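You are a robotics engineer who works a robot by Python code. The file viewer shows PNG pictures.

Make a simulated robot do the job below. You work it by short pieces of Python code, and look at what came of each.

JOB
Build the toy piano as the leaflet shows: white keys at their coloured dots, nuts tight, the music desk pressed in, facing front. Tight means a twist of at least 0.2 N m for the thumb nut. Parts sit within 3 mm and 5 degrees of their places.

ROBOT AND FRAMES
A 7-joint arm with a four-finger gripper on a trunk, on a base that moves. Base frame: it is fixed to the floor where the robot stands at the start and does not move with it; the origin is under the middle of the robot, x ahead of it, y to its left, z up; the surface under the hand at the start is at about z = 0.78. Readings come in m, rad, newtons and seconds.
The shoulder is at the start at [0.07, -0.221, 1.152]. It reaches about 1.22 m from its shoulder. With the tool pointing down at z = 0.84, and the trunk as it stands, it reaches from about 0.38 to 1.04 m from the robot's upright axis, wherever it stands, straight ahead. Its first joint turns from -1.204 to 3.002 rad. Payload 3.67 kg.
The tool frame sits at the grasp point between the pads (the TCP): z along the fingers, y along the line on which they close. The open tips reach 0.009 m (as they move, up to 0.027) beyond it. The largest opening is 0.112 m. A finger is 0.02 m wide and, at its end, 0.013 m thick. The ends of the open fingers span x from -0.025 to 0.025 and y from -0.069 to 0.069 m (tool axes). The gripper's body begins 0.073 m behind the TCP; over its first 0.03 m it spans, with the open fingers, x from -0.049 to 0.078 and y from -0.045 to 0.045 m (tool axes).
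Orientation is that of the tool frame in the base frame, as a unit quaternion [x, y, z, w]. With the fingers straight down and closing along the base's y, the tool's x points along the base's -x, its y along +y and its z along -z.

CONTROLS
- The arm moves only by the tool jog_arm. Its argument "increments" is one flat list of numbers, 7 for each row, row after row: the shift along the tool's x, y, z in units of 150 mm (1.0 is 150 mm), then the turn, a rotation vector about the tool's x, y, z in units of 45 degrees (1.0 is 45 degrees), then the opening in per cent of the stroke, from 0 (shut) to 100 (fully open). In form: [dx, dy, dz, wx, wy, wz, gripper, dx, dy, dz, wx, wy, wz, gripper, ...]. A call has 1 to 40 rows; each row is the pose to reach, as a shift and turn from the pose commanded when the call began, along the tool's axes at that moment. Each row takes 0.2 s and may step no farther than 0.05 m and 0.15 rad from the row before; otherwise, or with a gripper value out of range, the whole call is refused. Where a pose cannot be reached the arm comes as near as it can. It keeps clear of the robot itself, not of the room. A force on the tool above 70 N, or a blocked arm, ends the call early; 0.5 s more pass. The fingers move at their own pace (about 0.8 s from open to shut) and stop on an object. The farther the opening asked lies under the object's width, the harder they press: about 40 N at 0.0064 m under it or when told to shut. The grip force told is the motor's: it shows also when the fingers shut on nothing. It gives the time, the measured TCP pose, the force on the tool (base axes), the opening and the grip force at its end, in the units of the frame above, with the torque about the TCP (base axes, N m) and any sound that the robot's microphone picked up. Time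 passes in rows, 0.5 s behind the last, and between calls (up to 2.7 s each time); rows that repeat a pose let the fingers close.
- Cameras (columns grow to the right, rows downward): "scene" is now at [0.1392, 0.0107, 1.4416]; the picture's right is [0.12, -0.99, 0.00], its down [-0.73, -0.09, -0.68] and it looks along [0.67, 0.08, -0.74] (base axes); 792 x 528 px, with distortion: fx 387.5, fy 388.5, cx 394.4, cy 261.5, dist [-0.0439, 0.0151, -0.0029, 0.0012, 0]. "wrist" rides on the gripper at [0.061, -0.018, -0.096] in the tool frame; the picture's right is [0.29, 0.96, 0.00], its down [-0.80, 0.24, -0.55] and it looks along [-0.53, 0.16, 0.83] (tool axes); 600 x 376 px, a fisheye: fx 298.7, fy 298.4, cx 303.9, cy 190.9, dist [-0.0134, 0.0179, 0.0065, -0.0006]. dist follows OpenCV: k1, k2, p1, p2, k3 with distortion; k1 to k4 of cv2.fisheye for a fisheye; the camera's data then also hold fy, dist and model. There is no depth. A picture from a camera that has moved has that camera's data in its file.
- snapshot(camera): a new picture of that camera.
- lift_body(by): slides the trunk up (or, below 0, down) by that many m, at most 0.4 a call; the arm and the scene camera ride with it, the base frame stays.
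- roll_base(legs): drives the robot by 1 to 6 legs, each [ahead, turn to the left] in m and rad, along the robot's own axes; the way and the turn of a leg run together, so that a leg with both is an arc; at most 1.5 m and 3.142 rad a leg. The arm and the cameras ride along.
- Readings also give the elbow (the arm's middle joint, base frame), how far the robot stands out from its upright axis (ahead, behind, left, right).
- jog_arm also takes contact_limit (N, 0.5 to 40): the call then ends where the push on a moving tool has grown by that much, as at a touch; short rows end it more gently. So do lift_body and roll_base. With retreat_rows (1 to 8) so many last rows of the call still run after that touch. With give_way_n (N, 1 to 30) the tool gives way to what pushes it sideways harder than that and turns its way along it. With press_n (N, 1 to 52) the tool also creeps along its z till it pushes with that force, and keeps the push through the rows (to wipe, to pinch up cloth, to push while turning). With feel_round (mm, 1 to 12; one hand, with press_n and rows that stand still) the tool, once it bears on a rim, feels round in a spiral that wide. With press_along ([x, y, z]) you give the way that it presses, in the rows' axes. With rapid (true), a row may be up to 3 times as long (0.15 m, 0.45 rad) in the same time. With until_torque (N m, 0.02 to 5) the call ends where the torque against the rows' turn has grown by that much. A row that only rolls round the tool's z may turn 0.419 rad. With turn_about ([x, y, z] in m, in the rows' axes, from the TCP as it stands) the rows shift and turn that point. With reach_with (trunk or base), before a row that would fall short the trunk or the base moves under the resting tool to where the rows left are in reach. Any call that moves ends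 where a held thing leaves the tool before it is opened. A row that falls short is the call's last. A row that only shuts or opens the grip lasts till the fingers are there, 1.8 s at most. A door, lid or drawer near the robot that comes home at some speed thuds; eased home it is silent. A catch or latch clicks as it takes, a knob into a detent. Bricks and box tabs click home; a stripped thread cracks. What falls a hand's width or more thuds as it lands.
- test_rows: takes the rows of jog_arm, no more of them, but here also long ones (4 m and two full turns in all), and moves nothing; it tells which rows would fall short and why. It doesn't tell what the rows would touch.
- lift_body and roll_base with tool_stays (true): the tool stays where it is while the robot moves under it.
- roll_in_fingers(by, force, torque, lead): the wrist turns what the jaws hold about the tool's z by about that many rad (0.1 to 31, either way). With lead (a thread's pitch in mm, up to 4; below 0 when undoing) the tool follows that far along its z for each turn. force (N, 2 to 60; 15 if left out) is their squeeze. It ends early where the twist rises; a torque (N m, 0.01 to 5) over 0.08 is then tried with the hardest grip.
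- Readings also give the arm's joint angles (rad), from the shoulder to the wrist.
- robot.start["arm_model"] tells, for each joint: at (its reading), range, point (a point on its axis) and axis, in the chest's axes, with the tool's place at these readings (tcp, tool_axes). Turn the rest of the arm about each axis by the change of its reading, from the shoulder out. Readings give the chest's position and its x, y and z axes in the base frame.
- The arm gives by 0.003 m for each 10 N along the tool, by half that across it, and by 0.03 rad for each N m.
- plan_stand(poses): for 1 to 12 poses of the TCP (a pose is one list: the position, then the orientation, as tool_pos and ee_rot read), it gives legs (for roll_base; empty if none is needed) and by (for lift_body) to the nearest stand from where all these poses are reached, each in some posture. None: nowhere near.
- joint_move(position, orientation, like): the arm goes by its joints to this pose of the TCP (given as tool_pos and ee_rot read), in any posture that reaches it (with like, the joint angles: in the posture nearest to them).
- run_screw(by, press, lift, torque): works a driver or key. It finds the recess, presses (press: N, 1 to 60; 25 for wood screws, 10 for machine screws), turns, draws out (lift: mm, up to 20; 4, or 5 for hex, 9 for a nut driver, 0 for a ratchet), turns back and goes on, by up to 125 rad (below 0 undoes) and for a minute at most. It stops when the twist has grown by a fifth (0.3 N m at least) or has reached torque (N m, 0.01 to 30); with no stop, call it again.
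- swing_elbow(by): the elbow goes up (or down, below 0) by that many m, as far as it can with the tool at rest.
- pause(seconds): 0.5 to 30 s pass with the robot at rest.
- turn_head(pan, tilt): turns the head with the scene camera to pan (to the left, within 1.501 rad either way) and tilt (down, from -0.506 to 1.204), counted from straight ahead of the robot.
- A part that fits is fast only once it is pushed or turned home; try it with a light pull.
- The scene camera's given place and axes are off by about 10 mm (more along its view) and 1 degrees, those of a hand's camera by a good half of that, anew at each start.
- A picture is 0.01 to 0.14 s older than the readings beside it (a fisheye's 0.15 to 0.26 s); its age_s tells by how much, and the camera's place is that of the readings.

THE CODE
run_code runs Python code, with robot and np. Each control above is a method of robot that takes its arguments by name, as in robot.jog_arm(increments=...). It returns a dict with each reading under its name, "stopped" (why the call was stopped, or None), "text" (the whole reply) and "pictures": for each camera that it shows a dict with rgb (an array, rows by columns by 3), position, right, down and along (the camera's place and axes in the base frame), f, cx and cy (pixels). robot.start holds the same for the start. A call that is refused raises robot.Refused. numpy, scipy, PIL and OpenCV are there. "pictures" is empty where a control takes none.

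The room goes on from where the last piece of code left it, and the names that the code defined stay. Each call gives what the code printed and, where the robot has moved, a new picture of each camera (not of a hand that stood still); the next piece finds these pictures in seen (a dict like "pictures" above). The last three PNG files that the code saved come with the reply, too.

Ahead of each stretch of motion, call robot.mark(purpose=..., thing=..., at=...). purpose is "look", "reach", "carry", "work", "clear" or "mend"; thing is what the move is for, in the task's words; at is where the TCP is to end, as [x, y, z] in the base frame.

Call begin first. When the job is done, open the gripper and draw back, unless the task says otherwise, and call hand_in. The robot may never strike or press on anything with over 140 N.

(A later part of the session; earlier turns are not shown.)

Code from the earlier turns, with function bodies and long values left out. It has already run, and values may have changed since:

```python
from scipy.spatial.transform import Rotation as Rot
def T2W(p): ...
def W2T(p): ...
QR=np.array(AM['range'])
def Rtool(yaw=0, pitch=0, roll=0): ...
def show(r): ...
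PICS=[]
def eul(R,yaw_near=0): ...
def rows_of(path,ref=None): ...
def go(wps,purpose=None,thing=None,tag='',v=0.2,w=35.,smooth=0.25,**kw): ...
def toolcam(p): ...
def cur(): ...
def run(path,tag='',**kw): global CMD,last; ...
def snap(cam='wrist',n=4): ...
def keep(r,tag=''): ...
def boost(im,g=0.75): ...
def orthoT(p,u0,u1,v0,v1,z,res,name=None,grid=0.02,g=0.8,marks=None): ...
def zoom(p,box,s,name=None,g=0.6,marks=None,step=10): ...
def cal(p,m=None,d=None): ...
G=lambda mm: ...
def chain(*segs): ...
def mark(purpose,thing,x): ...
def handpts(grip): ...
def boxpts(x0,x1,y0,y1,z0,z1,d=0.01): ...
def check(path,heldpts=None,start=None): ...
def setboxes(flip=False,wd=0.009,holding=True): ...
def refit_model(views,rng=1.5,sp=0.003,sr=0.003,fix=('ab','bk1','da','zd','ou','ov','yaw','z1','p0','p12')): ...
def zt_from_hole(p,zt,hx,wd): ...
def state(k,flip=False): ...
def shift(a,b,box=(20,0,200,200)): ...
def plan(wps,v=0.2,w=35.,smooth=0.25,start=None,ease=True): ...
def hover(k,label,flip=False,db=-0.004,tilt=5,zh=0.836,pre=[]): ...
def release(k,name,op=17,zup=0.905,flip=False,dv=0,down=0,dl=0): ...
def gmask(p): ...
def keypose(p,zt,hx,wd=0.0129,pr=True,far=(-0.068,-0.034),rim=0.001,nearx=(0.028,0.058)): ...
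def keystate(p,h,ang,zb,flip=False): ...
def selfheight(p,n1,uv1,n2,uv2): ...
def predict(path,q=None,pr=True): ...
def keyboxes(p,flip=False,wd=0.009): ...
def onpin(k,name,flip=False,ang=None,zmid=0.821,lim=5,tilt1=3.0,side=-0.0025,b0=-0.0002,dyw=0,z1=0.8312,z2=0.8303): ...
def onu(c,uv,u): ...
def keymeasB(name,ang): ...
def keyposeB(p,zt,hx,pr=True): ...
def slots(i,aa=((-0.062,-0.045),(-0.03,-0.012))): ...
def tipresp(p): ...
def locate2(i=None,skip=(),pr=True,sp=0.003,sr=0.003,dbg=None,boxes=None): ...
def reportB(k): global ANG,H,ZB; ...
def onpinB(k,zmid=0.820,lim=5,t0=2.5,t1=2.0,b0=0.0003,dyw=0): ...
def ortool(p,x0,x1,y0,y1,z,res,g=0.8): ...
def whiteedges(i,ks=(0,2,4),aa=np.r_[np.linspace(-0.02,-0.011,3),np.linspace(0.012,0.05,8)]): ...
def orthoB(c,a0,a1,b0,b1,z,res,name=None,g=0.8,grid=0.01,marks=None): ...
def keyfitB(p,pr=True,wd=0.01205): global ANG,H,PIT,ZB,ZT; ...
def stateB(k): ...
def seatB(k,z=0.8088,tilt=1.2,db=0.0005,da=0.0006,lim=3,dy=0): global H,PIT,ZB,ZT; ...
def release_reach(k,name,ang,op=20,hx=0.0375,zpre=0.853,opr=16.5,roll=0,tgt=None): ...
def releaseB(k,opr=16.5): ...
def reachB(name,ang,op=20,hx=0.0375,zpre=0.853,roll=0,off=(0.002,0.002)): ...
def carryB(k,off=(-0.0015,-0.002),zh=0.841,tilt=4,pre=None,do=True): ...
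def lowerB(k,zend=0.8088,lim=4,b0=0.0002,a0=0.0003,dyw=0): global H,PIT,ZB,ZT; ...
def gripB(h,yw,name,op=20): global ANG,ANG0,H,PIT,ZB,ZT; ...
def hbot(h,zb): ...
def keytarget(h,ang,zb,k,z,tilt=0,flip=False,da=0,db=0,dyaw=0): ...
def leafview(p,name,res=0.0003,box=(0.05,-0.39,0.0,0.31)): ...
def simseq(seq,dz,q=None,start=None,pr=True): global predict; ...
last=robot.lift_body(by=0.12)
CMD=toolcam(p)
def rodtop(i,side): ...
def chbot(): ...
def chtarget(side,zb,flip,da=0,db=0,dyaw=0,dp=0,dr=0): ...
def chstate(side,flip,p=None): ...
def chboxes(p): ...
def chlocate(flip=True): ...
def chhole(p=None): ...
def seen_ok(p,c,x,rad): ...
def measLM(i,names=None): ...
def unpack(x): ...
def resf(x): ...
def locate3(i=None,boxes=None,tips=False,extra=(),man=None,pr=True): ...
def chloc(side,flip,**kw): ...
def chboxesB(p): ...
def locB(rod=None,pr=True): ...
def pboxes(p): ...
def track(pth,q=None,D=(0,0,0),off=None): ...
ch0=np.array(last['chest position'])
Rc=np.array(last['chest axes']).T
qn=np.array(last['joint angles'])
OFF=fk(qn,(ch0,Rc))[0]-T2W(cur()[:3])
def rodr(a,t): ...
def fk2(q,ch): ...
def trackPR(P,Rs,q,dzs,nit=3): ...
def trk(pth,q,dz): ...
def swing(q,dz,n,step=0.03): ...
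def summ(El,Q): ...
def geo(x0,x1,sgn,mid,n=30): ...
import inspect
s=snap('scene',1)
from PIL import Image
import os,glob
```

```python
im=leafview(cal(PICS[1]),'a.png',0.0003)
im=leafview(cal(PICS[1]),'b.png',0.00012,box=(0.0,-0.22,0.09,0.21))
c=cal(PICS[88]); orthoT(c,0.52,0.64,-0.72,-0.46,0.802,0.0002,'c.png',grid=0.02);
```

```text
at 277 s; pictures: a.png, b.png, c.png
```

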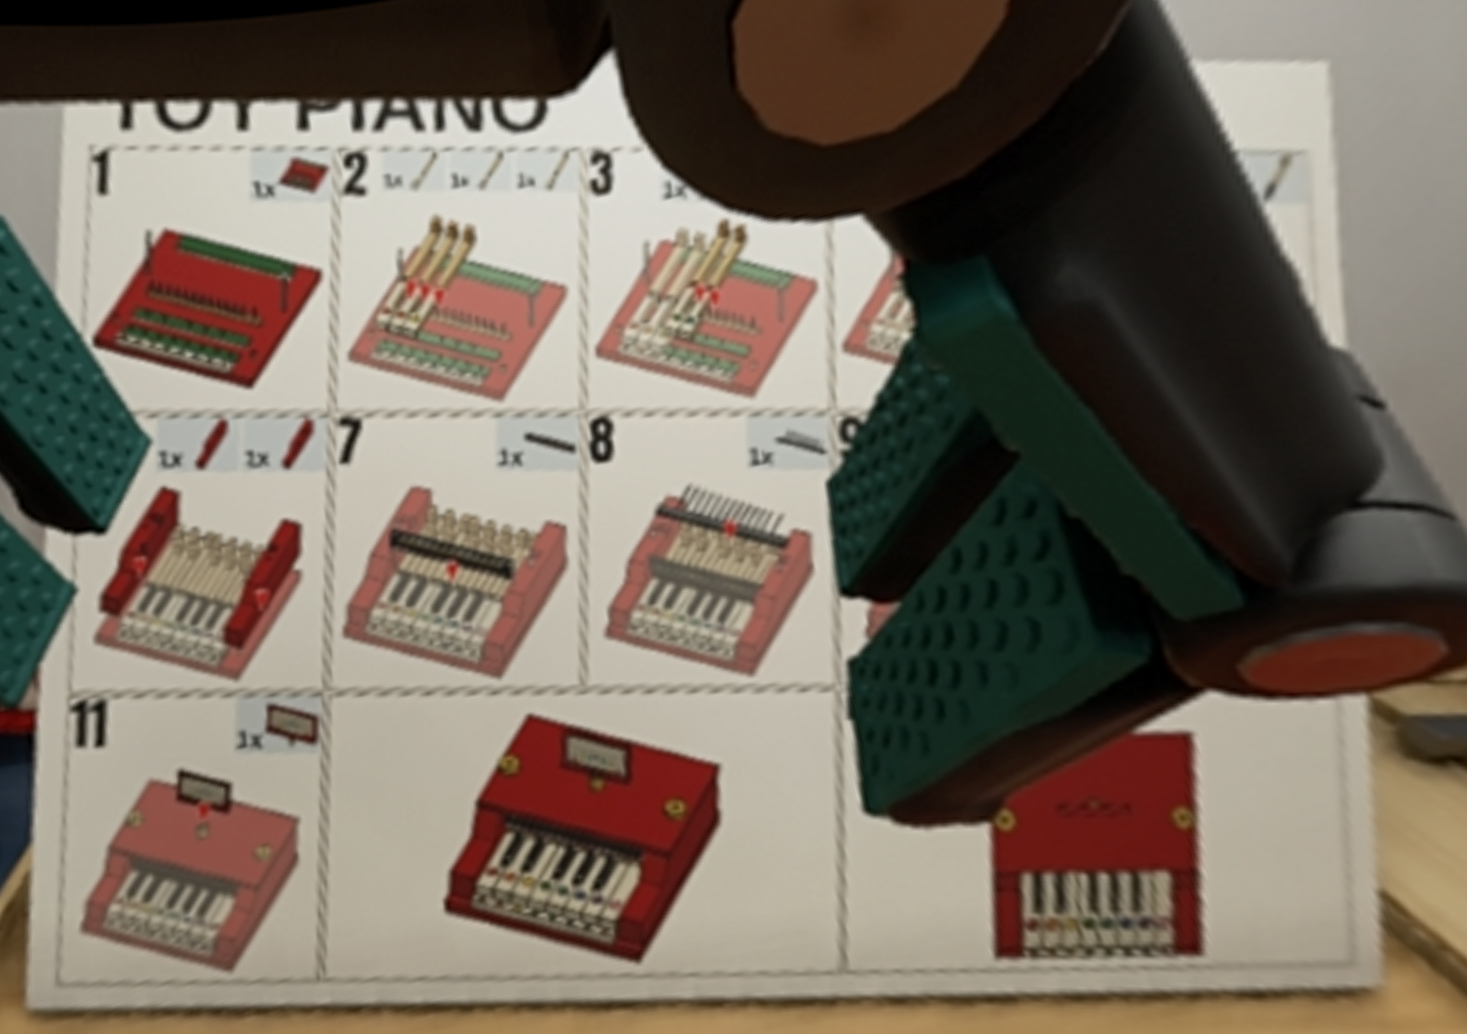

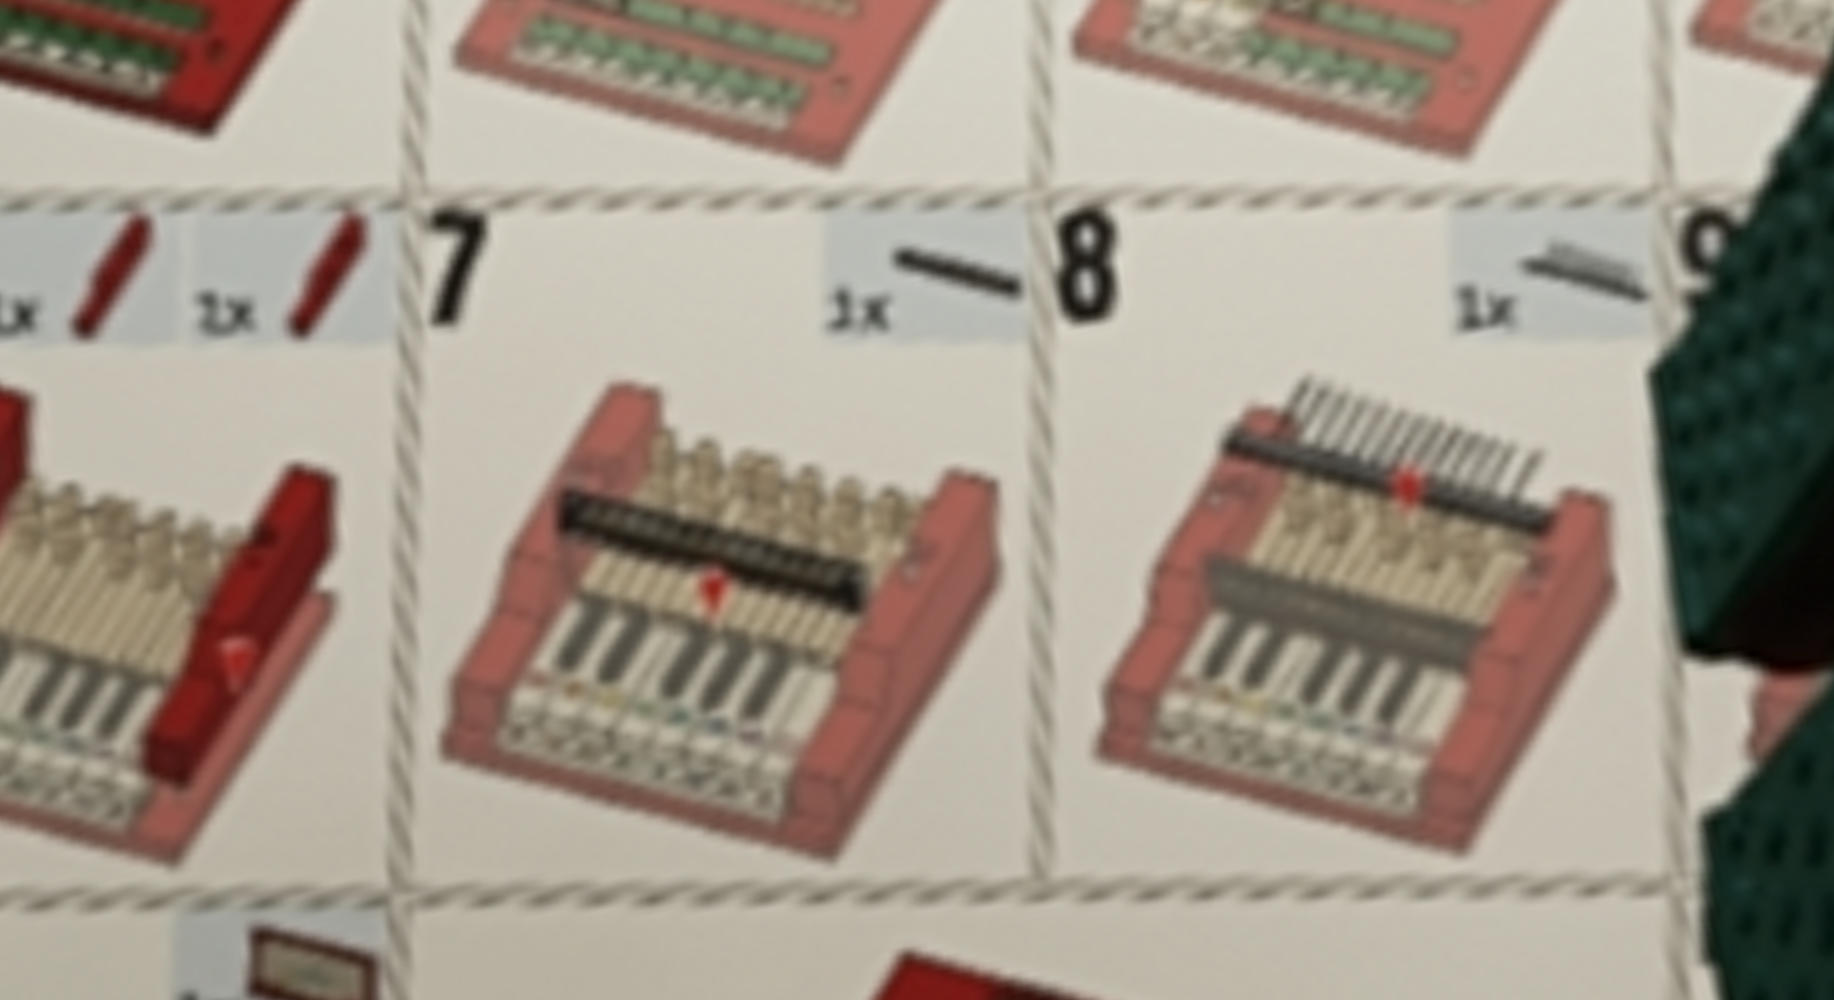

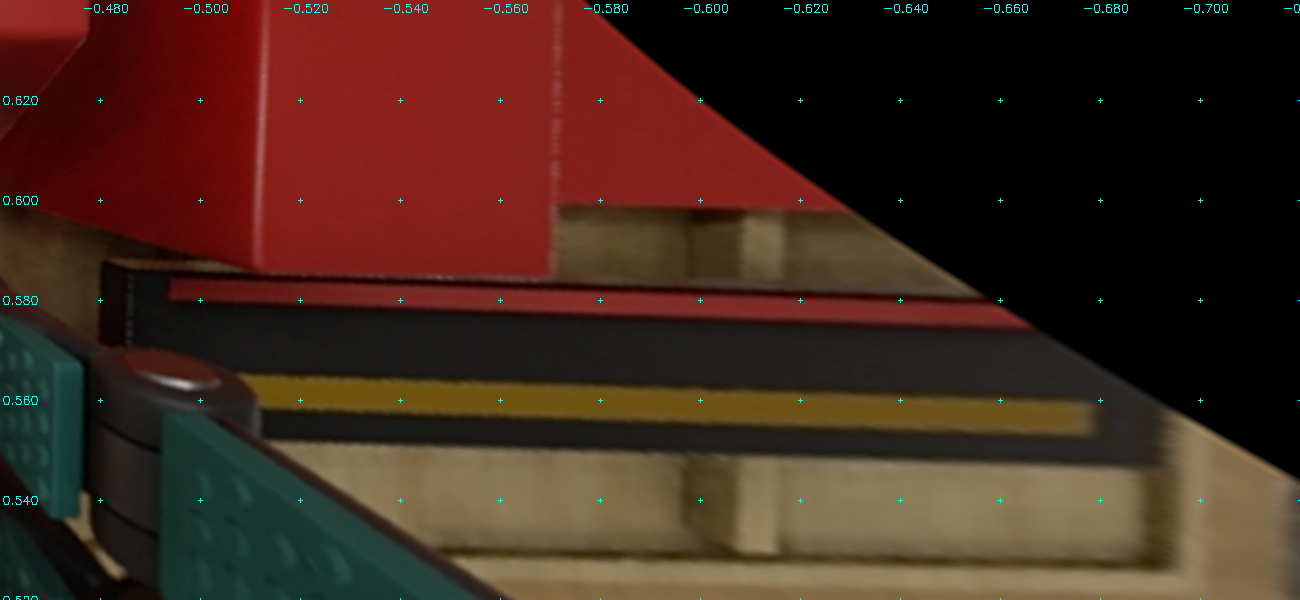

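```python
print(qn.round(2),OFF.round(4),W2T(ch0),last['joint angles'])
def postures(x,dz=0,n=300,seed=0):
    rng=np.random.default_rng(seed); ch=(ch0+[0,0,dz],Rc); out=[]; Rt=Rtool(*x[3:6]); tg=T2W(np.array(x[:3]))+OFF
    for k in range(n):
        q=rng.uniform(QR[:,0],QR[:,1])
        for it in range(40):
            p,R,pts,ax=fk2(q,ch); J=np.vstack([np.cross(ax,p-pts).T,ax.T]); e=np.r_[tg-p,Rot.from_matrix(Rt@R.T).as_rotvec()]
            if np.abs(e).max()<1e-4: break
            d=J.T@np.linalg.solve(J@J.T+1e-3*np.eye(6),e); d*=min(1,0.5/np.abs(d).max()); q=np.clip(q+d,QR[:,0],QR[:,1])
        else: continue
        out.append(np.r_[q,W2T(pts[3]),W2T(pts[5])])
    return np.array(out)
np.set_printoptions(linewidth=200,suppress=True)
xg=[0.569,-0.552,0.821,-92,0,0]
A=postures(xg,0,120); A=A[np.argsort(A[:,8])]; print('grasp'); print(A[::max(1,len(A)//16)].round(2))
xf=[0.653,-0.25,0.885,87.7,0,82]
B=postures(xf,0,200); B=B[np.argsort(B[:,8])]; print('final'); print(B[::max(1,len(B)//30)].round(2))
```

```text
[ 2.22  0.7   0.43  2.14  1.71  0.77 -1.76] [-0.0013 -0.0048  0.    ] [ 0.0649 -0.0024  1.2708] [2.225, 0.7, 0.433, 2.138, 1.707, 0.771, -1.761]
grasp
[[ 1.48  1.92  1.13  2.09 -1.82 -1.1   2.08  0.17 -0.72  1.27  0.57 -0.56  1.04]
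 [ 1.93  2.03  0.86  2.09  1.23  1.32 -1.13  0.13 -0.71  1.18  0.57 -0.56  1.04]
 [-1.08  1.05 -2.35  2.09  1.19  1.4  -1.16  0.12 -0.7   1.14  0.57 -0.56  1.04]
 [ 0.07  1.96  2.15  2.09 -1.63 -0.6   2.19  0.32 -0.67  1.44  0.57 -0.56  1.04]
 [-0.24  2.06  2.32  2.09 -1.55 -0.43  2.2   0.38 -0.64  1.48  0.57 -0.56  1.04]
 [ 2.77  1.01 -0.77  2.09  1.66  0.32 -0.96  0.42 -0.61  1.5   0.57 -0.56  1.04]
 [ 2.67  0.96 -0.74  2.09  1.74  0.24 -1.    0.44 -0.59  1.51  0.57 -0.56  1.04]
 [ 2.57  0.89 -0.72  2.09 -1.23 -0.14  2.01  0.48 -0.56  1.52  0.57 -0.56  1.04]
 [-0.66  2.32  2.43  2.09 -0.67 -0.07  1.5   0.51 -0.53  1.52  0.57 -0.56  1.04]
 [-0.41  0.55 -2.38  2.09 -2.39 -2.01  1.58  0.12 -0.52  0.86  0.57 -0.56  1.04]
 [ 2.44  0.79 -0.71  2.09 -2.86  0.06 -2.56  0.53 -0.51  1.52  0.57 -0.56  1.04]
 [-0.7   2.36  2.43  2.09 -2.86  0.06 -2.56  0.53 -0.51  1.52  0.57 -0.56  1.04]
 [ 2.41  0.76 -0.71  2.09 -2.41  0.07 -3.    0.54 -0.5   1.52  0.57 -0.56  1.04]
 [ 2.38  0.74 -0.71  2.09  1.04 -0.1  -0.15  0.55 -0.48  1.52  0.57 -0.56  1.04]
 [-0.91  2.54  2.4   2.09 -1.69  0.28  2.67  0.6  -0.42  1.5   0.57 -0.56  1.04]
 [ 1.88  0.3  -0.88  2.09 -1.45  0.74  2.67  0.69 -0.26  1.4   0.57 -0.56  1.04]
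 [ 0.75 -0.09 -1.67  2.09  2.32 -1.94  0.05  0.53 -0.1   0.89  0.57 -0.56  1.04]
 [ 0.97 -0.09 -1.5   2.09  2.16 -1.76 -0.1   0.6  -0.08  0.97  0.57 -0.56  1.04]]
final
[[ 2.97  1.86 -0.76  2.4   2.28 -1.35  0.3   0.31 -0.68  1.1   0.43 -0.25  0.92]
 [ 2.97  1.86 -0.76  2.4  -0.86  1.35 -2.84  0.31 -0.67  1.1   0.43 -0.25  0.92]
 [-0.1   1.3   2.3   2.4   2.29 -1.37  0.32  0.32 -0.67  1.1   0.43 -0.25  0.92]
 [ 2.88  1.89 -0.66  2.4  -0.86  1.32 -2.87  0.29 -0.67  1.08  0.43 -0.25  0.92]
 [-0.06  1.31  2.26  2.4  -0.85  1.38 -2.81  0.33 -0.67  1.11  0.43 -0.25  0.92]
 [ 2.82  1.92 -0.58  2.4  -0.87  1.29 -2.9   0.28 -0.67  1.07  0.43 -0.25  0.92]
 [-0.33  1.22  2.57  2.4   2.27 -1.28  0.24  0.28 -0.67  1.07  0.43 -0.25  0.92]
 [-0.33  1.22  2.57  2.4  -0.87  1.28 -2.9   0.28 -0.67  1.07  0.43 -0.25  0.92]
 [ 0.09  1.33  2.08  2.4  -0.84  1.42 -2.78  0.34 -0.67  1.12  0.43 -0.25  0.92]
 [ 0.19  1.35  1.97  2.4   2.3  -1.44  0.38  0.36 -0.67  1.13  0.43 -0.25  0.92]
 [ 0.23  1.35  1.93  2.4  -0.83  1.45 -2.75  0.36 -0.67  1.13  0.43 -0.25  0.92]
 [ 0.44  1.36  1.7   2.4   2.32 -1.48  0.42  0.38 -0.67  1.14  0.43 -0.25  0.92]
 [ 0.47  1.36  1.67  2.4   2.32 -1.49  0.43  0.38 -0.67  1.14  0.43 -0.25  0.92]
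 [ 2.69  2.01 -0.41  2.4   2.26 -1.2   0.17  0.23 -0.67  1.04  0.43 -0.25  0.92]
 [ 0.57  1.36  1.56  2.4   2.32 -1.5   0.44  0.39 -0.66  1.15  0.43 -0.25  0.92]
 [ 0.64  1.36  1.49  2.4  -0.81  1.51 -2.69  0.4  -0.66  1.15  0.43 -0.25  0.92]
 [ 0.67  1.36  1.45  2.4  -0.81  1.52 -2.69  0.4  -0.66  1.15  0.43 -0.25  0.92]
 [ 0.7   1.36  1.42  2.4   2.33 -1.52  0.46  0.4  -0.66  1.16  0.43 -0.25  0.92]
 [ 0.79  1.36  1.33  2.4   2.34 -1.54  0.48  0.41 -0.66  1.16  0.43 -0.25  0.92]
 [ 0.92  1.35  1.19  2.4  -0.8   1.56 -2.65  0.42 -0.65  1.17  0.43 -0.25  0.92]
 [ 1.11  1.32  0.98  2.4   2.36 -1.6   0.54  0.44 -0.65  1.18  0.43 -0.25  0.92]
 [ 1.38  1.25  0.67  2.4   2.4  -1.68  0.61  0.48 -0.63  1.21  0.43 -0.25  0.92]
 [ 1.41  1.24  0.62  2.4  -0.73  1.69 -2.51  0.49 -0.62  1.21  0.43 -0.25  0.92]
 [ 1.54  1.16  0.46  2.4   2.44 -1.75  0.7   0.52 -0.6   1.23  0.43 -0.25  0.92]
 [ 2.53  2.39 -0.09  2.4  -0.84  0.89  3.    0.1  -0.59  0.94  0.43 -0.25  0.92]
 [ 1.59  1.12  0.4   2.4   2.47 -1.78  0.74  0.54 -0.59  1.24  0.43 -0.25  0.92]
 [ 1.62  1.08  0.35  2.4  -0.65  1.81 -2.37  0.55 -0.57  1.25  0.43 -0.25  0.92]
 [ 1.63  1.06  0.32  2.4  -0.64  1.83 -2.34  0.56 -0.57  1.25  0.43 -0.25  0.92]
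 [ 1.65  1.03  0.29  2.4   2.52 -1.85  0.83  0.57 -0.55  1.26  0.43 -0.25  0.92]
 [ 2.52  2.54 -0.    2.4   2.36 -0.77 -0.3   0.05 -0.54  0.9   0.43 -0.25  0.92]
 [ 2.52  2.57  0.01  2.4   2.37 -0.75 -0.32  0.04 -0.53  0.89  0.43 -0.25  0.92]
 [ 2.52  2.57  0.01  2.4  -0.77  0.75  2.82  0.04 -0.53  0.89  0.43 -0.25  0.92]
 [ 1.69  0.95  0.22  2.4  -0.57  1.9  -2.24  0.6  -0.52  1.27  0.43 -0.25  0.92]
 [ 1.72  0.87  0.16  2.4  -0.52  1.94 -2.16  0.62 -0.49  1.28  0.43 -0.25  0.92]
 [ 1.73  0.79  0.11  2.4   2.68 -1.98  1.06  0.64 -0.46  1.29  0.43 -0.25  0.92]
 [ 1.73  0.78  0.1   2.4  -0.46  1.99 -2.07  0.64 -0.46  1.29  0.43 -0.25  0.92]
 [ 1.74  0.74  0.08  2.4  -0.43  2.   -2.03  0.65 -0.44  1.3   0.43 -0.25  0.92]
 [ 1.55 -0.29 -0.45  2.4   0.5   1.96 -0.79  0.64  0.06  1.23  0.43 -0.25  0.92]
 [ 1.52 -0.35 -0.49  2.4  -2.6  -1.92  2.42  0.62  0.08  1.21  0.43 -0.25  0.92]
 [ 1.49 -0.4  -0.53  2.4   0.58  1.89 -0.66  0.61  0.1   1.2   0.43 -0.25  0.92]
 [ 1.49 -0.4  -0.53  2.4   0.58  1.89 -0.66  0.61  0.1   1.2   0.43 -0.25  0.92]
 [ 1.49 -0.4  -0.53  2.4   0.58  1.89 -0.66  0.61  0.1   1.2   0.43 -0.25  0.92]
 [ 1.49 -0.4  -0.53  2.4   0.58  1.89 -0.66  0.61  0.1   1.2   0.43 -0.25  0.92]
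 [ 1.49 -0.4  -0.53  2.4  -2.56 -1.89  2.48  0.61  0.1   1.2   0.43 -0.25  0.92]]
at 277 s; pictures: none, as the robot has not moved
```

```python
def ikn(x,qs,dz=0):
    ch=(ch0+[0,0,dz],Rc); Rt=Rtool(*x[3:6]); tg=T2W(np.array(x[:3],float))+OFF; q=np.array(qs,float)
    for it in range(200):
        p,R,pts,ax=fk2(q,ch); J=np.vstack([np.cross(ax,p-pts).T,ax.T]); e=np.r_[tg-p,Rot.from_matrix(Rt@R.T).as_rotvec()]
        Jp=J.T@np.linalg.inv(J@J.T+1e-5*np.eye(6)); d=Jp@e+0.2*(np.eye(7)-Jp@J)@(np.array(qs)-q); d*=min(1,0.3/np.abs(d).max()); q=q+d
    return q
BP=boxpts(np.array([-0.14,-0.016,0.017]),np.array([0.068,0.016,0.028])) if False else np.array([[x,y,z] for x in np.linspace(-0.14,0.068,9) for y in(-0.016,0.016) for z in(0.017,0.028)])
def jsim(qa,qb,dz=0,n=10):
    for t in np.linspace(0,1,n+1):
        q=qa+(qb-qa)*t; p,R,pts,ax=fk2(q,(ch0+[0,0,dz],Rc)); Q=W2T(BP@R.T+p-OFF); H=W2T(handpts(28)@R.T+p-OFF)
        print('%.1f'%t,W2T(p-OFF).round(3),eul(R,0).round(0),'board zmin %.3f vmin %.2f umax %.2f'%(Q[:,2].min(),Q[:,1].min(),Q[:,0].max()),'hand zmin %.3f'%H[:,2].min(),'elbow',W2T(pts[3]).round(2),'wrist',W2T(pts[5]).round(2))
qa=ikn([0.569,-0.55,0.88,-92,0,0],[2.67,0.96,-0.74,2.09,1.74,0.24,-1.0]); qb=ikn([0.64,-0.25,0.93,87.7,0,82],[1.6,1.1,0.38,2.4,2.47,-1.78,0.74])
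print(qa.round(2),qb.round(2)); jsim(qa,qb)
path=plan([[0.66,-0.25,0.96,-30,0,0,33],[0.57,-0.52,0.92,-92,0,0,33],[0.569,-0.552,0.85,-92,0,0,33]],v=0.22,w=40)
check(path); El,Q=predict(path); print(Q[::2].round(2))
r=robot.test_rows(increments=rows_of(path,CMD)); print(r['text'])
```

```text
[ 2.87  0.91 -0.83  2.14  1.87  0.34 -1.15] [ 1.71  1.18  0.33  2.5   2.46 -1.77  0.67]
0.0 [ 0.569 -0.55   0.88 ] [-92.   0.  -0.] board zmin 0.852 vmin -0.69 umax 0.59 hand zmin 0.853 elbow [ 0.4  -0.59  1.55] wrist [ 0.57 -0.55  1.1 ]
0.1 [ 0.599 -0.472  0.855] [-102.  -11.   -5.] board zmin 0.801 vmin -0.61 umax 0.63 hand zmin 0.822 elbow [ 0.43 -0.58  1.53] wrist [ 0.57 -0.51  1.07]
0.2 [ 0.62  -0.397  0.841] [-113.  -23.   -6.] board zmin 0.760 vmin -0.52 umax 0.67 hand zmin 0.804 elbow [ 0.46 -0.58  1.5 ] wrist [ 0.56 -0.47  1.04]
0.3 [ 0.636 -0.331  0.838] [-128.  -35.   -1.] board zmin 0.735 vmin -0.42 umax 0.69 hand zmin 0.801 elbow [ 0.48 -0.58  1.47] wrist [ 0.55 -0.43  1.02]
0.4 [ 0.648 -0.277  0.843] [-149.  -44.   11.] board zmin 0.724 vmin -0.33 umax 0.71 hand zmin 0.802 elbow [ 0.5  -0.58  1.44] wrist [ 0.54 -0.4   1.  ]
0.5 [ 0.657 -0.237  0.854] [-175.  -48.   30.] board zmin 0.728 vmin -0.25 umax 0.73 hand zmin 0.810 elbow [ 0.51 -0.59  1.41] wrist [ 0.52 -0.36  0.98]
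0.6 [ 0.663 -0.212  0.869] [157. -45.  50.] board zmin 0.748 vmin -0.24 umax 0.73 hand zmin 0.823 elbow [ 0.52 -0.59  1.38] wrist [ 0.5  -0.33  0.97]
0.7 [ 0.665 -0.203  0.885] [134. -36.  64.] board zmin 0.781 vmin -0.25 umax 0.73 hand zmin 0.840 elbow [ 0.52 -0.59  1.35] wrist [ 0.48 -0.31  0.96]
0.8 [ 0.663 -0.208  0.901] [116. -25.  73.] board zmin 0.821 vmin -0.27 umax 0.72 hand zmin 0.859 elbow [ 0.52 -0.6   1.32] wrist [ 0.46 -0.28  0.96]
0.9 [ 0.655 -0.224  0.916] [101. -12.  79.] board zmin 0.866 vmin -0.29 umax 0.70 hand zmin 0.874 elbow [ 0.52 -0.6   1.29] wrist [ 0.44 -0.26  0.96]
1.0 [ 0.64 -0.25  0.93] [88.  0. 82.] board zmin 0.910 vmin -0.32 umax 0.68 hand zmin 0.894 elbow [ 0.51 -0.61  1.26] wrist [ 0.42 -0.25  0.96]
rows 16 clearance mm: {'hand-rodL': (21, 1.2)}
elbow end [ 0.343 -0.647  1.488] min v -0.647 max u 0.595 q end [ 3.08  1.08 -0.91  2.11  1.62  0.52 -1.  ] limit margin [-0.17  1.12  1.66  0.21  1.16  1.15  1.27]
[[ 2.25  0.72  0.41  2.15  1.7   0.77 -1.73]
 [ 2.4   0.86  0.26  2.24  1.65  0.8  -1.57]
 [ 2.62  1.01  0.04  2.3   1.61  0.85 -1.43]
 [ 2.85  1.08 -0.25  2.31  1.58  0.84 -1.28]
 [ 3.02  1.04 -0.53  2.29  1.6   0.74 -1.16]
 [ 3.11  0.99 -0.75  2.25  1.66  0.63 -1.06]
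 [ 3.12  1.   -0.89  2.18  1.69  0.55 -1.01]
 [ 3.08  1.08 -0.91  2.11  1.62  0.52 -1.  ]]
every row is in reach
at 277 s; pictures: scene, wrist
```

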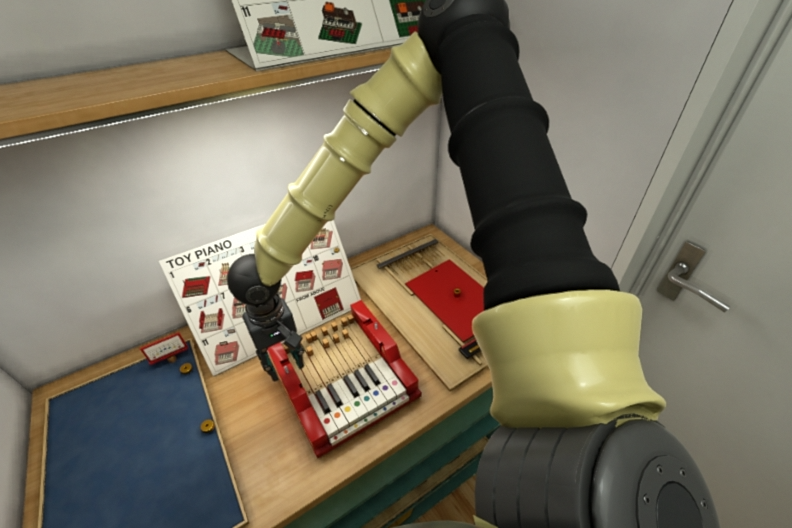

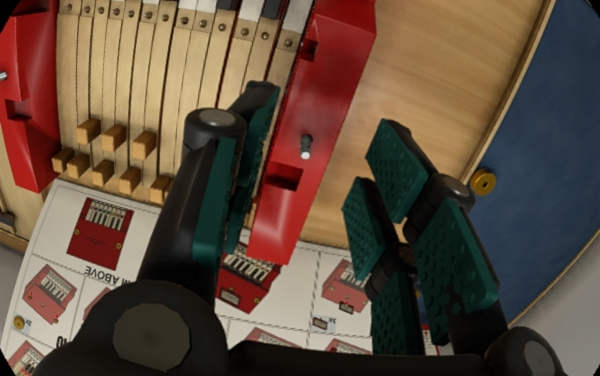

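```python
for i in(9,58,85,86,89,91,98,100,103): print(i,np.round(PICS[i]['q'],2))
def ltest(wps,step=25):
    P=[cur()]
    for x in wps:
        x=np.array(x,float); a=np.abs(x[3:6]-P[-1][3:6]).max(); n=max(1,int(np.ceil(a/step))); p0=P[-1].copy()
        for k in range(n): P.append(p0+(x-p0)*(k+1)/n)
    P=np.array(P[1:]); r=robot.test_rows(increments=rows_of(P,CMD)); print(len(P),r['text']); return P,r
pre=[[0.6,-0.45,0.95,-80,0,0,33],[0.569,-0.552,0.821,-92,0,0,33],[0.569,-0.55,0.88,-92,0,0,28]]
for nm,w in dict(pos=[[0.62,-0.35,0.96,-2,0,30,28],[0.64,-0.25,0.93,87.7,0,82,28]],
                 pos2=[[0.62,-0.35,0.96,0,0,0,28],[0.64,-0.28,0.95,60,0,45,28],[0.64,-0.25,0.92,87.7,0,82,28]],
                 neg=[[0.62,-0.35,0.98,-182,-30,30,28],[0.64,-0.25,0.92,-272.3,0,82,28]]).items():
    print(nm)
    P,r=ltest(pre+w+[[0.653,-0.25,0.88,w[-1][3],0,82,28]])
print(r.keys())
```

```text
9 [ 2.01  1.08  0.99  2.15  1.64  1.3  -1.85]
58 [ 2.76  0.4  -0.34  2.36  2.4   0.33  0.52]
85 [ 2.77  0.76 -0.2   2.36  1.87  0.5   0.98]
86 [ 2.64  0.85 -0.59  2.28  1.35  0.3   1.1 ]
89 [ 2.62  0.88 -0.36  2.09  1.85  0.48  0.68]
91 [ 2.63  0.75 -0.18  2.15  1.98  0.57  0.79]
98 [ 2.67  0.99 -0.38  1.95  1.92  0.59  0.5 ]
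100 [ 2.28  0.73  0.45  2.15  1.76  0.83 -1.79]
103 [ 2.22  0.7   0.43  2.14  1.71  0.77 -1.76]
pos
15 would fall short: row 12, 13, 14, 15 (row 12: joint 4 at its end (1 is at the shoulder); short by 0.005 m and 0.105 rad; another posture of the arm reaches the last pose; with reach_with the robot looks for a place from which the rows are in reach)
pos2
16 would fall short: row 13, 14, 15, 16 (row 13: joint 4 at its end (1 is at the shoulder); short by 0.017 m and 0.314 rad; another posture of the arm reaches the last pose; with reach_with the robot looks for a place from which the rows are in reach)
neg
15 would fall short: row 9, 10, 11, 12, 13, 14, 15 (row 9: joint 1, 5 at its end (1 is at the shoulder); short by 0.046 m and 0.349 rad; another posture of the arm reaches the last pose; with reach_with the robot looks for a place from which the rows are in reach)
dict_keys(['stopped', 'text', 'would fall short', 'pictures'])
at 277 s; pictures: scene, wrist
```

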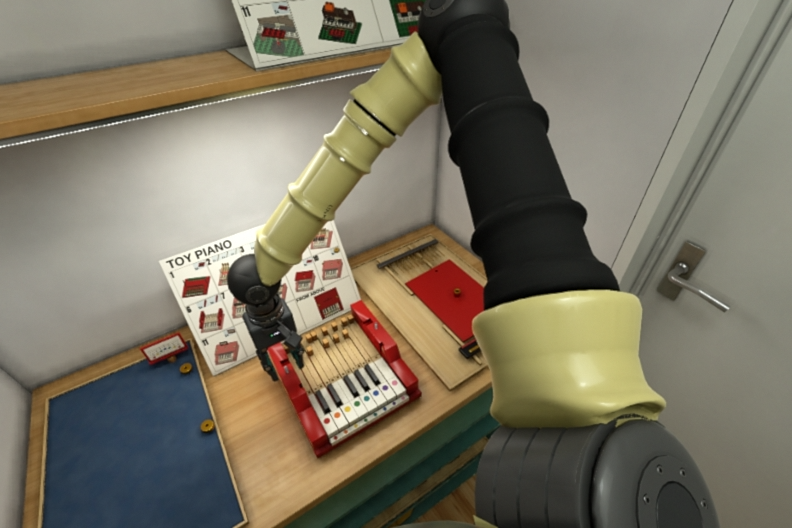

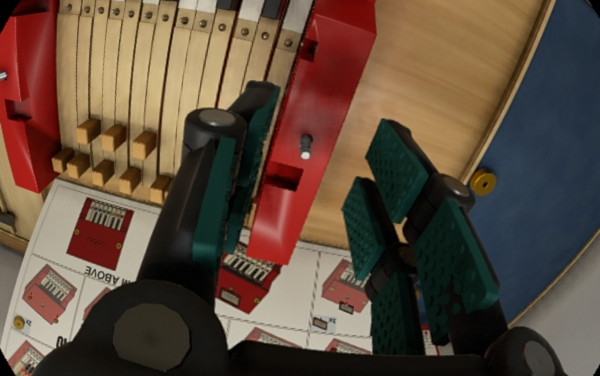

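```python
def dzs(w,dz): return [[x[0],x[1],x[2]-dz]+list(x[3:]) for x in w]
c0=list(cur())
for nm,w in dict(pos=[[0.62,-0.35,0.96,-2,0,30,28],[0.64,-0.25,0.93,87.7,0,82,28]],
                 pos2=[[0.62,-0.35,0.96,0,0,0,28],[0.64,-0.28,0.95,60,0,45,28],[0.64,-0.25,0.92,87.7,0,82,28]],
                 pos3=[[0.66,-0.40,0.97,-20,0,40,28],[0.66,-0.3,0.95,40,0,75,28],[0.645,-0.25,0.92,87.7,0,82,28]]).items():
    print(nm)
    P,r=ltest(dzs([c0]+pre+w+[[0.653,-0.25,0.88,w[-1][3],0,82,28]],0.11),step=15)
    pth=plan(pre+w+[[0.653,-0.25,0.88,w[-1][3],0,82,28]],v=0.2,w=25); print(summ(*trk(pth,qn,0.11)))
```

```text
pos
22 every row is in reach
el [ 0.7  -0.12  1.29] minv -0.67 q [ 1.47  0.09 -0.18  2.17  0.22  2.08 -1.24] mar [ 0.17  0.49  1.85  0.13  1.32 -0.1   1.4 ] step 0.10
pos2
24 every row is in reach
el [ 0.7  -0.26  1.31] minv -0.67 q [ 1.5   0.36 -0.02  2.17 -0.08  2.1  -1.58] mar [ 0.17  0.76  1.84  0.08  1.34 -0.11  1.06] step 0.11
pos3
23 every row is in reach
el [ 0.68 -0.05  1.28] minv -0.67 q [ 1.44 -0.06 -0.28  2.17  0.38  2.03 -1.06] mar [ 0.17  0.34  1.85  0.22  1.23 -0.04  1.4 ] step 0.11
at 277 s; pictures: scene, wrist
```

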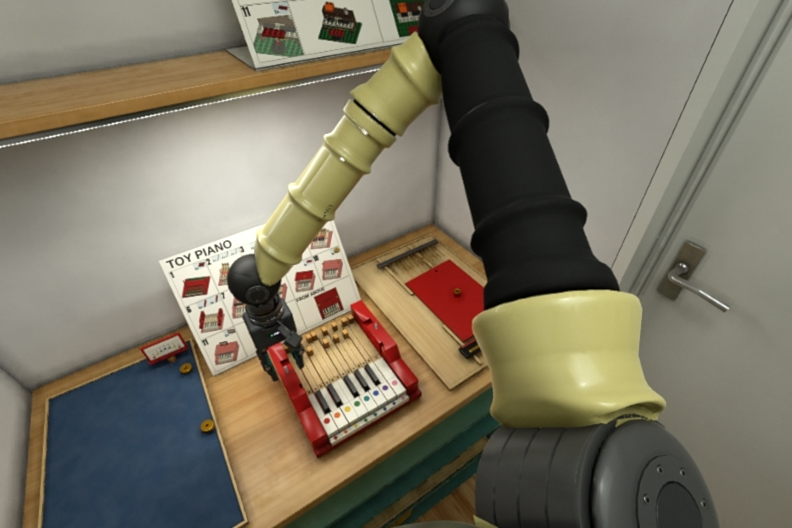

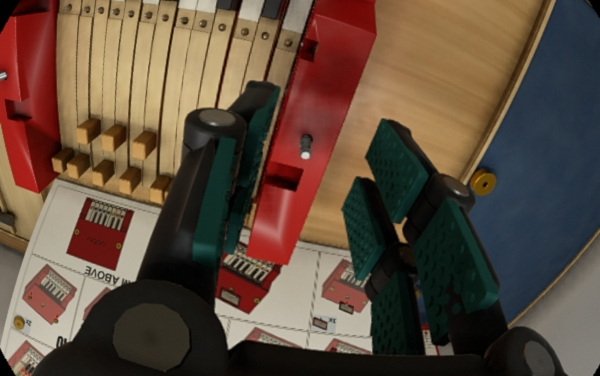

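```python
x=cur(); x[2]+=0.11; mark('reach','front rail',x)
last=robot.lift_body(by=0.11); p=keep(last,'trunk up'); show(last); CMD=toolcam(p); print(cur())
ch0=np.array(last['chest position']); Rc=np.array(last['chest axes']).T; qn=np.array(last['joint angles']); print(W2T(ch0))
path=plan([[0.60,-0.47,0.93,-80,0,0,G(40)],[0.567,-0.553,0.88,-91.9,0,0,G(40)],[0.567,-0.553,0.848,-91.9,0,0,G(40),0.1]],v=0.22,w=40)
check(path); El,Q=predict(path)
r=robot.test_rows(increments=rows_of(path,CMD)); print(r['text'])
```

```text
stopped: None | t 278.6 | T [ 0.7137 -0.1043  1.0392] | F [0.0, 0.5, 0.2] M [-0.02, -0.02, 0.02] | w 0.0429 0.1
  q [2.227, 0.702, 0.435, 2.138, 1.71, 0.775, -1.763] elbowT [ 0.604 -0.423  1.602] []
[ 0.7132 -0.1028  1.0385 -1.9504  0.0065  0.1598 38.3244]
[ 0.0662 -0.0009  1.3782]
rows 17 clearance mm: {}
elbow end [ 0.39  -0.663  1.503] min v -0.663 max u 0.599 q end [ 2.78  1.24 -0.72  2.    1.39  0.46 -0.81] limit margin [0.15 1.12 1.82 0.28 1.17 1.24 1.28]
every row is in reach
at 279 s; pictures: scene, wrist
```

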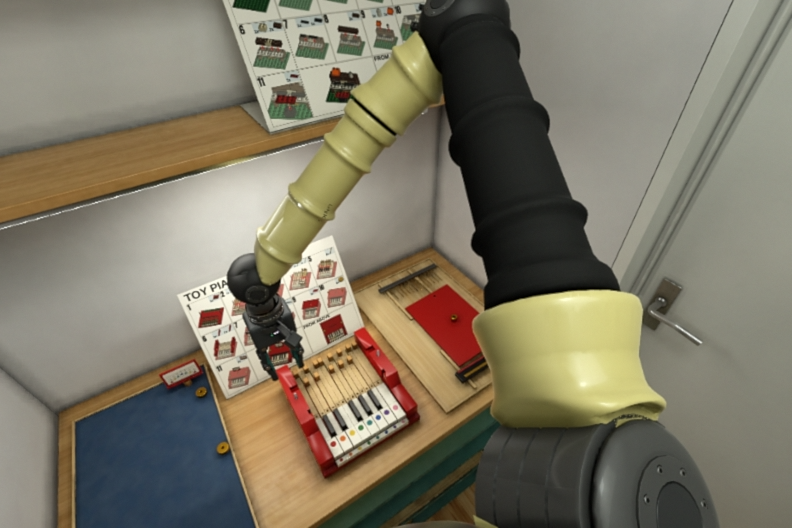

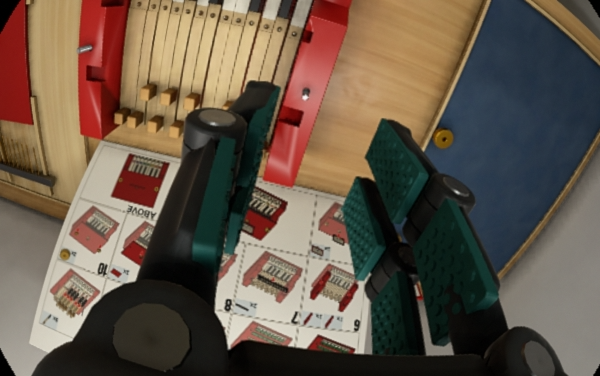

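```python
mark('reach','front rail',path[-1]); run(path,'rail pre')
p=PICS[-1]; p['d']=np.zeros(3); c=cal(p)
orthoT(c,0.52,0.64,-0.72,-0.46,0.802,0.0002,'c.png',grid=0.02);
Image.fromarray(boost(p['rgb'],0.7)).resize((1200,752),Image.LANCZOS).save('a.png')
```

```text
stopped: None | t 283.0 | T [ 0.5647 -0.5514  0.8473] | F [-0.6, 0.8, -0.5] M [0.01, 0.0, 0.03] | w 0.041 0.2
  q [2.583, 1.159, -0.618, 2.004, 1.398, 0.335, -0.745] elbowT [ 0.432 -0.633  1.526] []
  # 105 cam-derived T [ 0.5635 -0.5511  0.8474] [-91.89  -0.27   0.13] | minus cmd mm [-3.5  1.9 -0.6] read-cmd [-2.3  1.6 -0.7]
Traceback (most recent call last):
  File "code183", line 2, in <module>
    p=PICS[-1]; p['d']=np.zeros(3); c=cal(p)
                                      ~~~^^^
  File "code17", line 23, in cal
    t=t+d[:3]; R=Rot.from_rotvec(d[3:]).as_matrix()@R
                 ~~~~~~~~~~~~~~~^^^^^^^
ValueError: Expected `rot_vec` to have shape (3,) or (N, 3), got (0,)
at 283 s; pictures: scene, wrist
```

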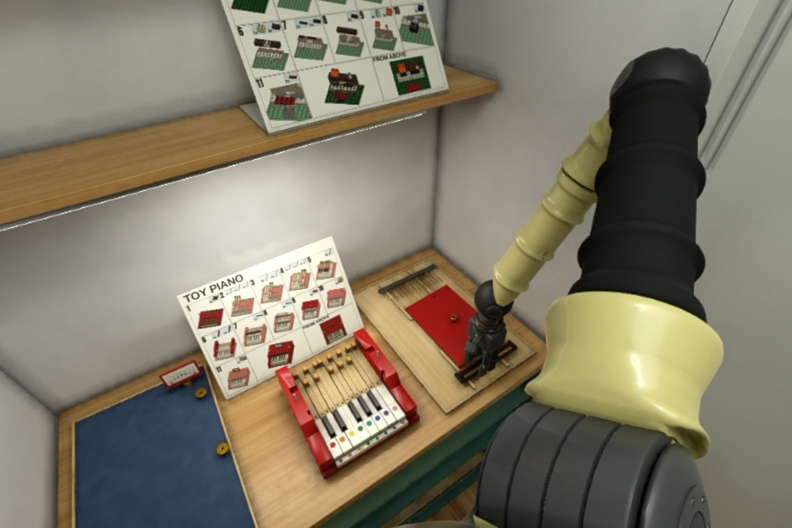

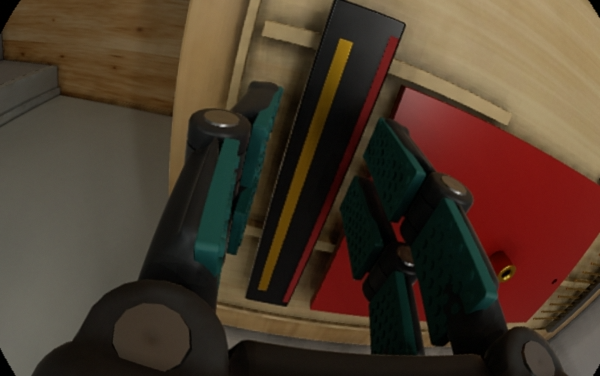

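```python
p=PICS[-1]; p['d']=np.zeros(6); c=cal(p)
orthoT(c,0.52,0.64,-0.72,-0.46,0.802,0.0002,'c.png',grid=0.02);
Image.fromarray(boost(p['rgb'],0.7)).resize((1200,752),Image.LANCZOS).save('a.png')
```

```text
at 283 s; pictures: c.png, a.png
```

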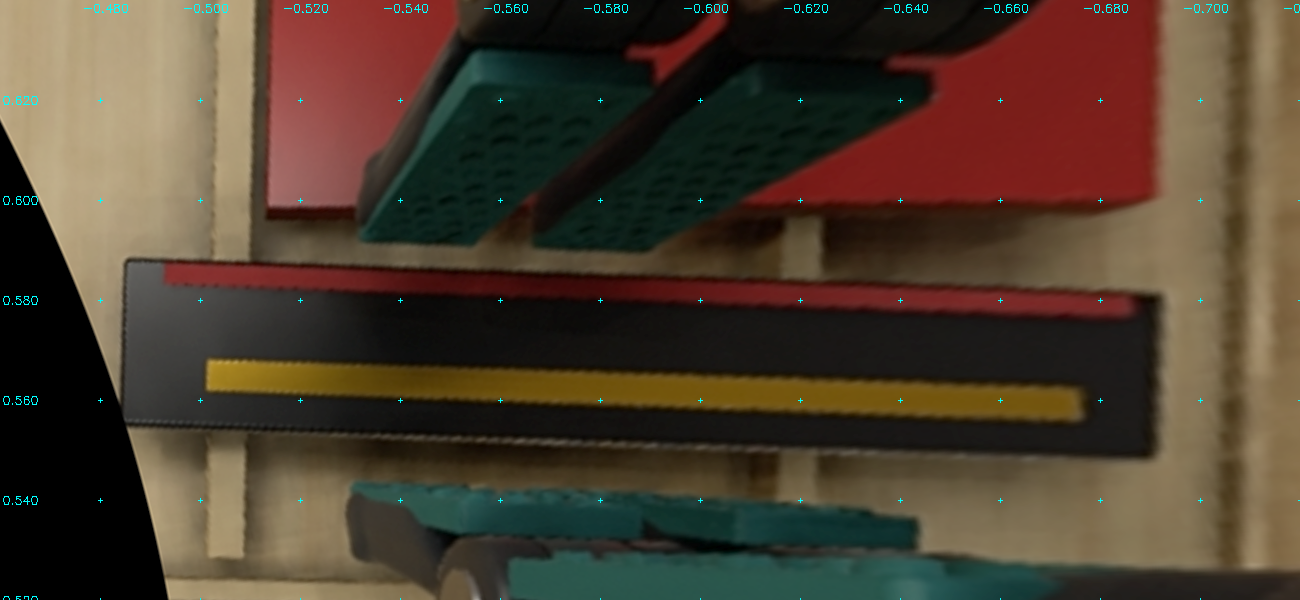

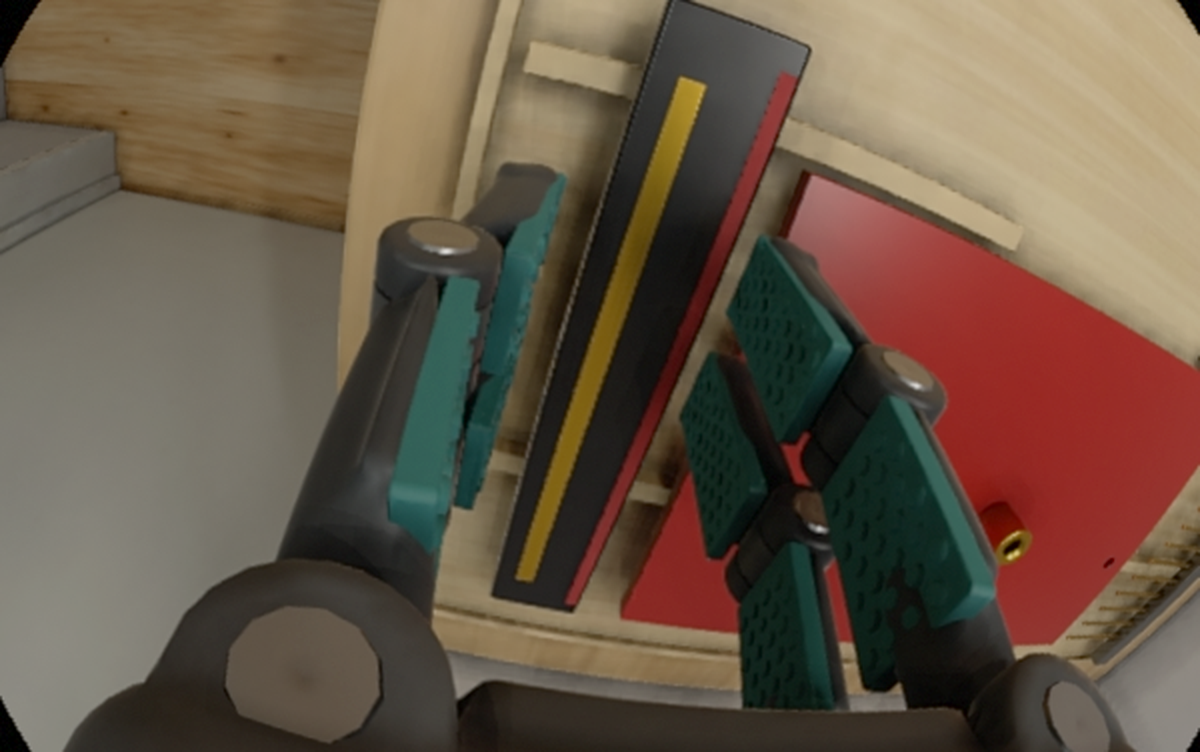

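```python
P5=PICS[105]
a=zoom(P5,(310,0,430,130),7,None,0.7); b=zoom(P5,(220,230,340,360),7,None,0.7)
Image.fromarray(np.hstack([a,b])).save('a.png')
a=zoom(PICS[86],(380,85,600,240),6,None,0.7); Image.fromarray(a).save('b.png')
Image.fromarray(boost(PICS[99]['rgb'],0.7)).resize((1200,752),Image.LANCZOS).save('c.png')
```

```text
at 283 s; pictures: a.png, b.png, c.png
```

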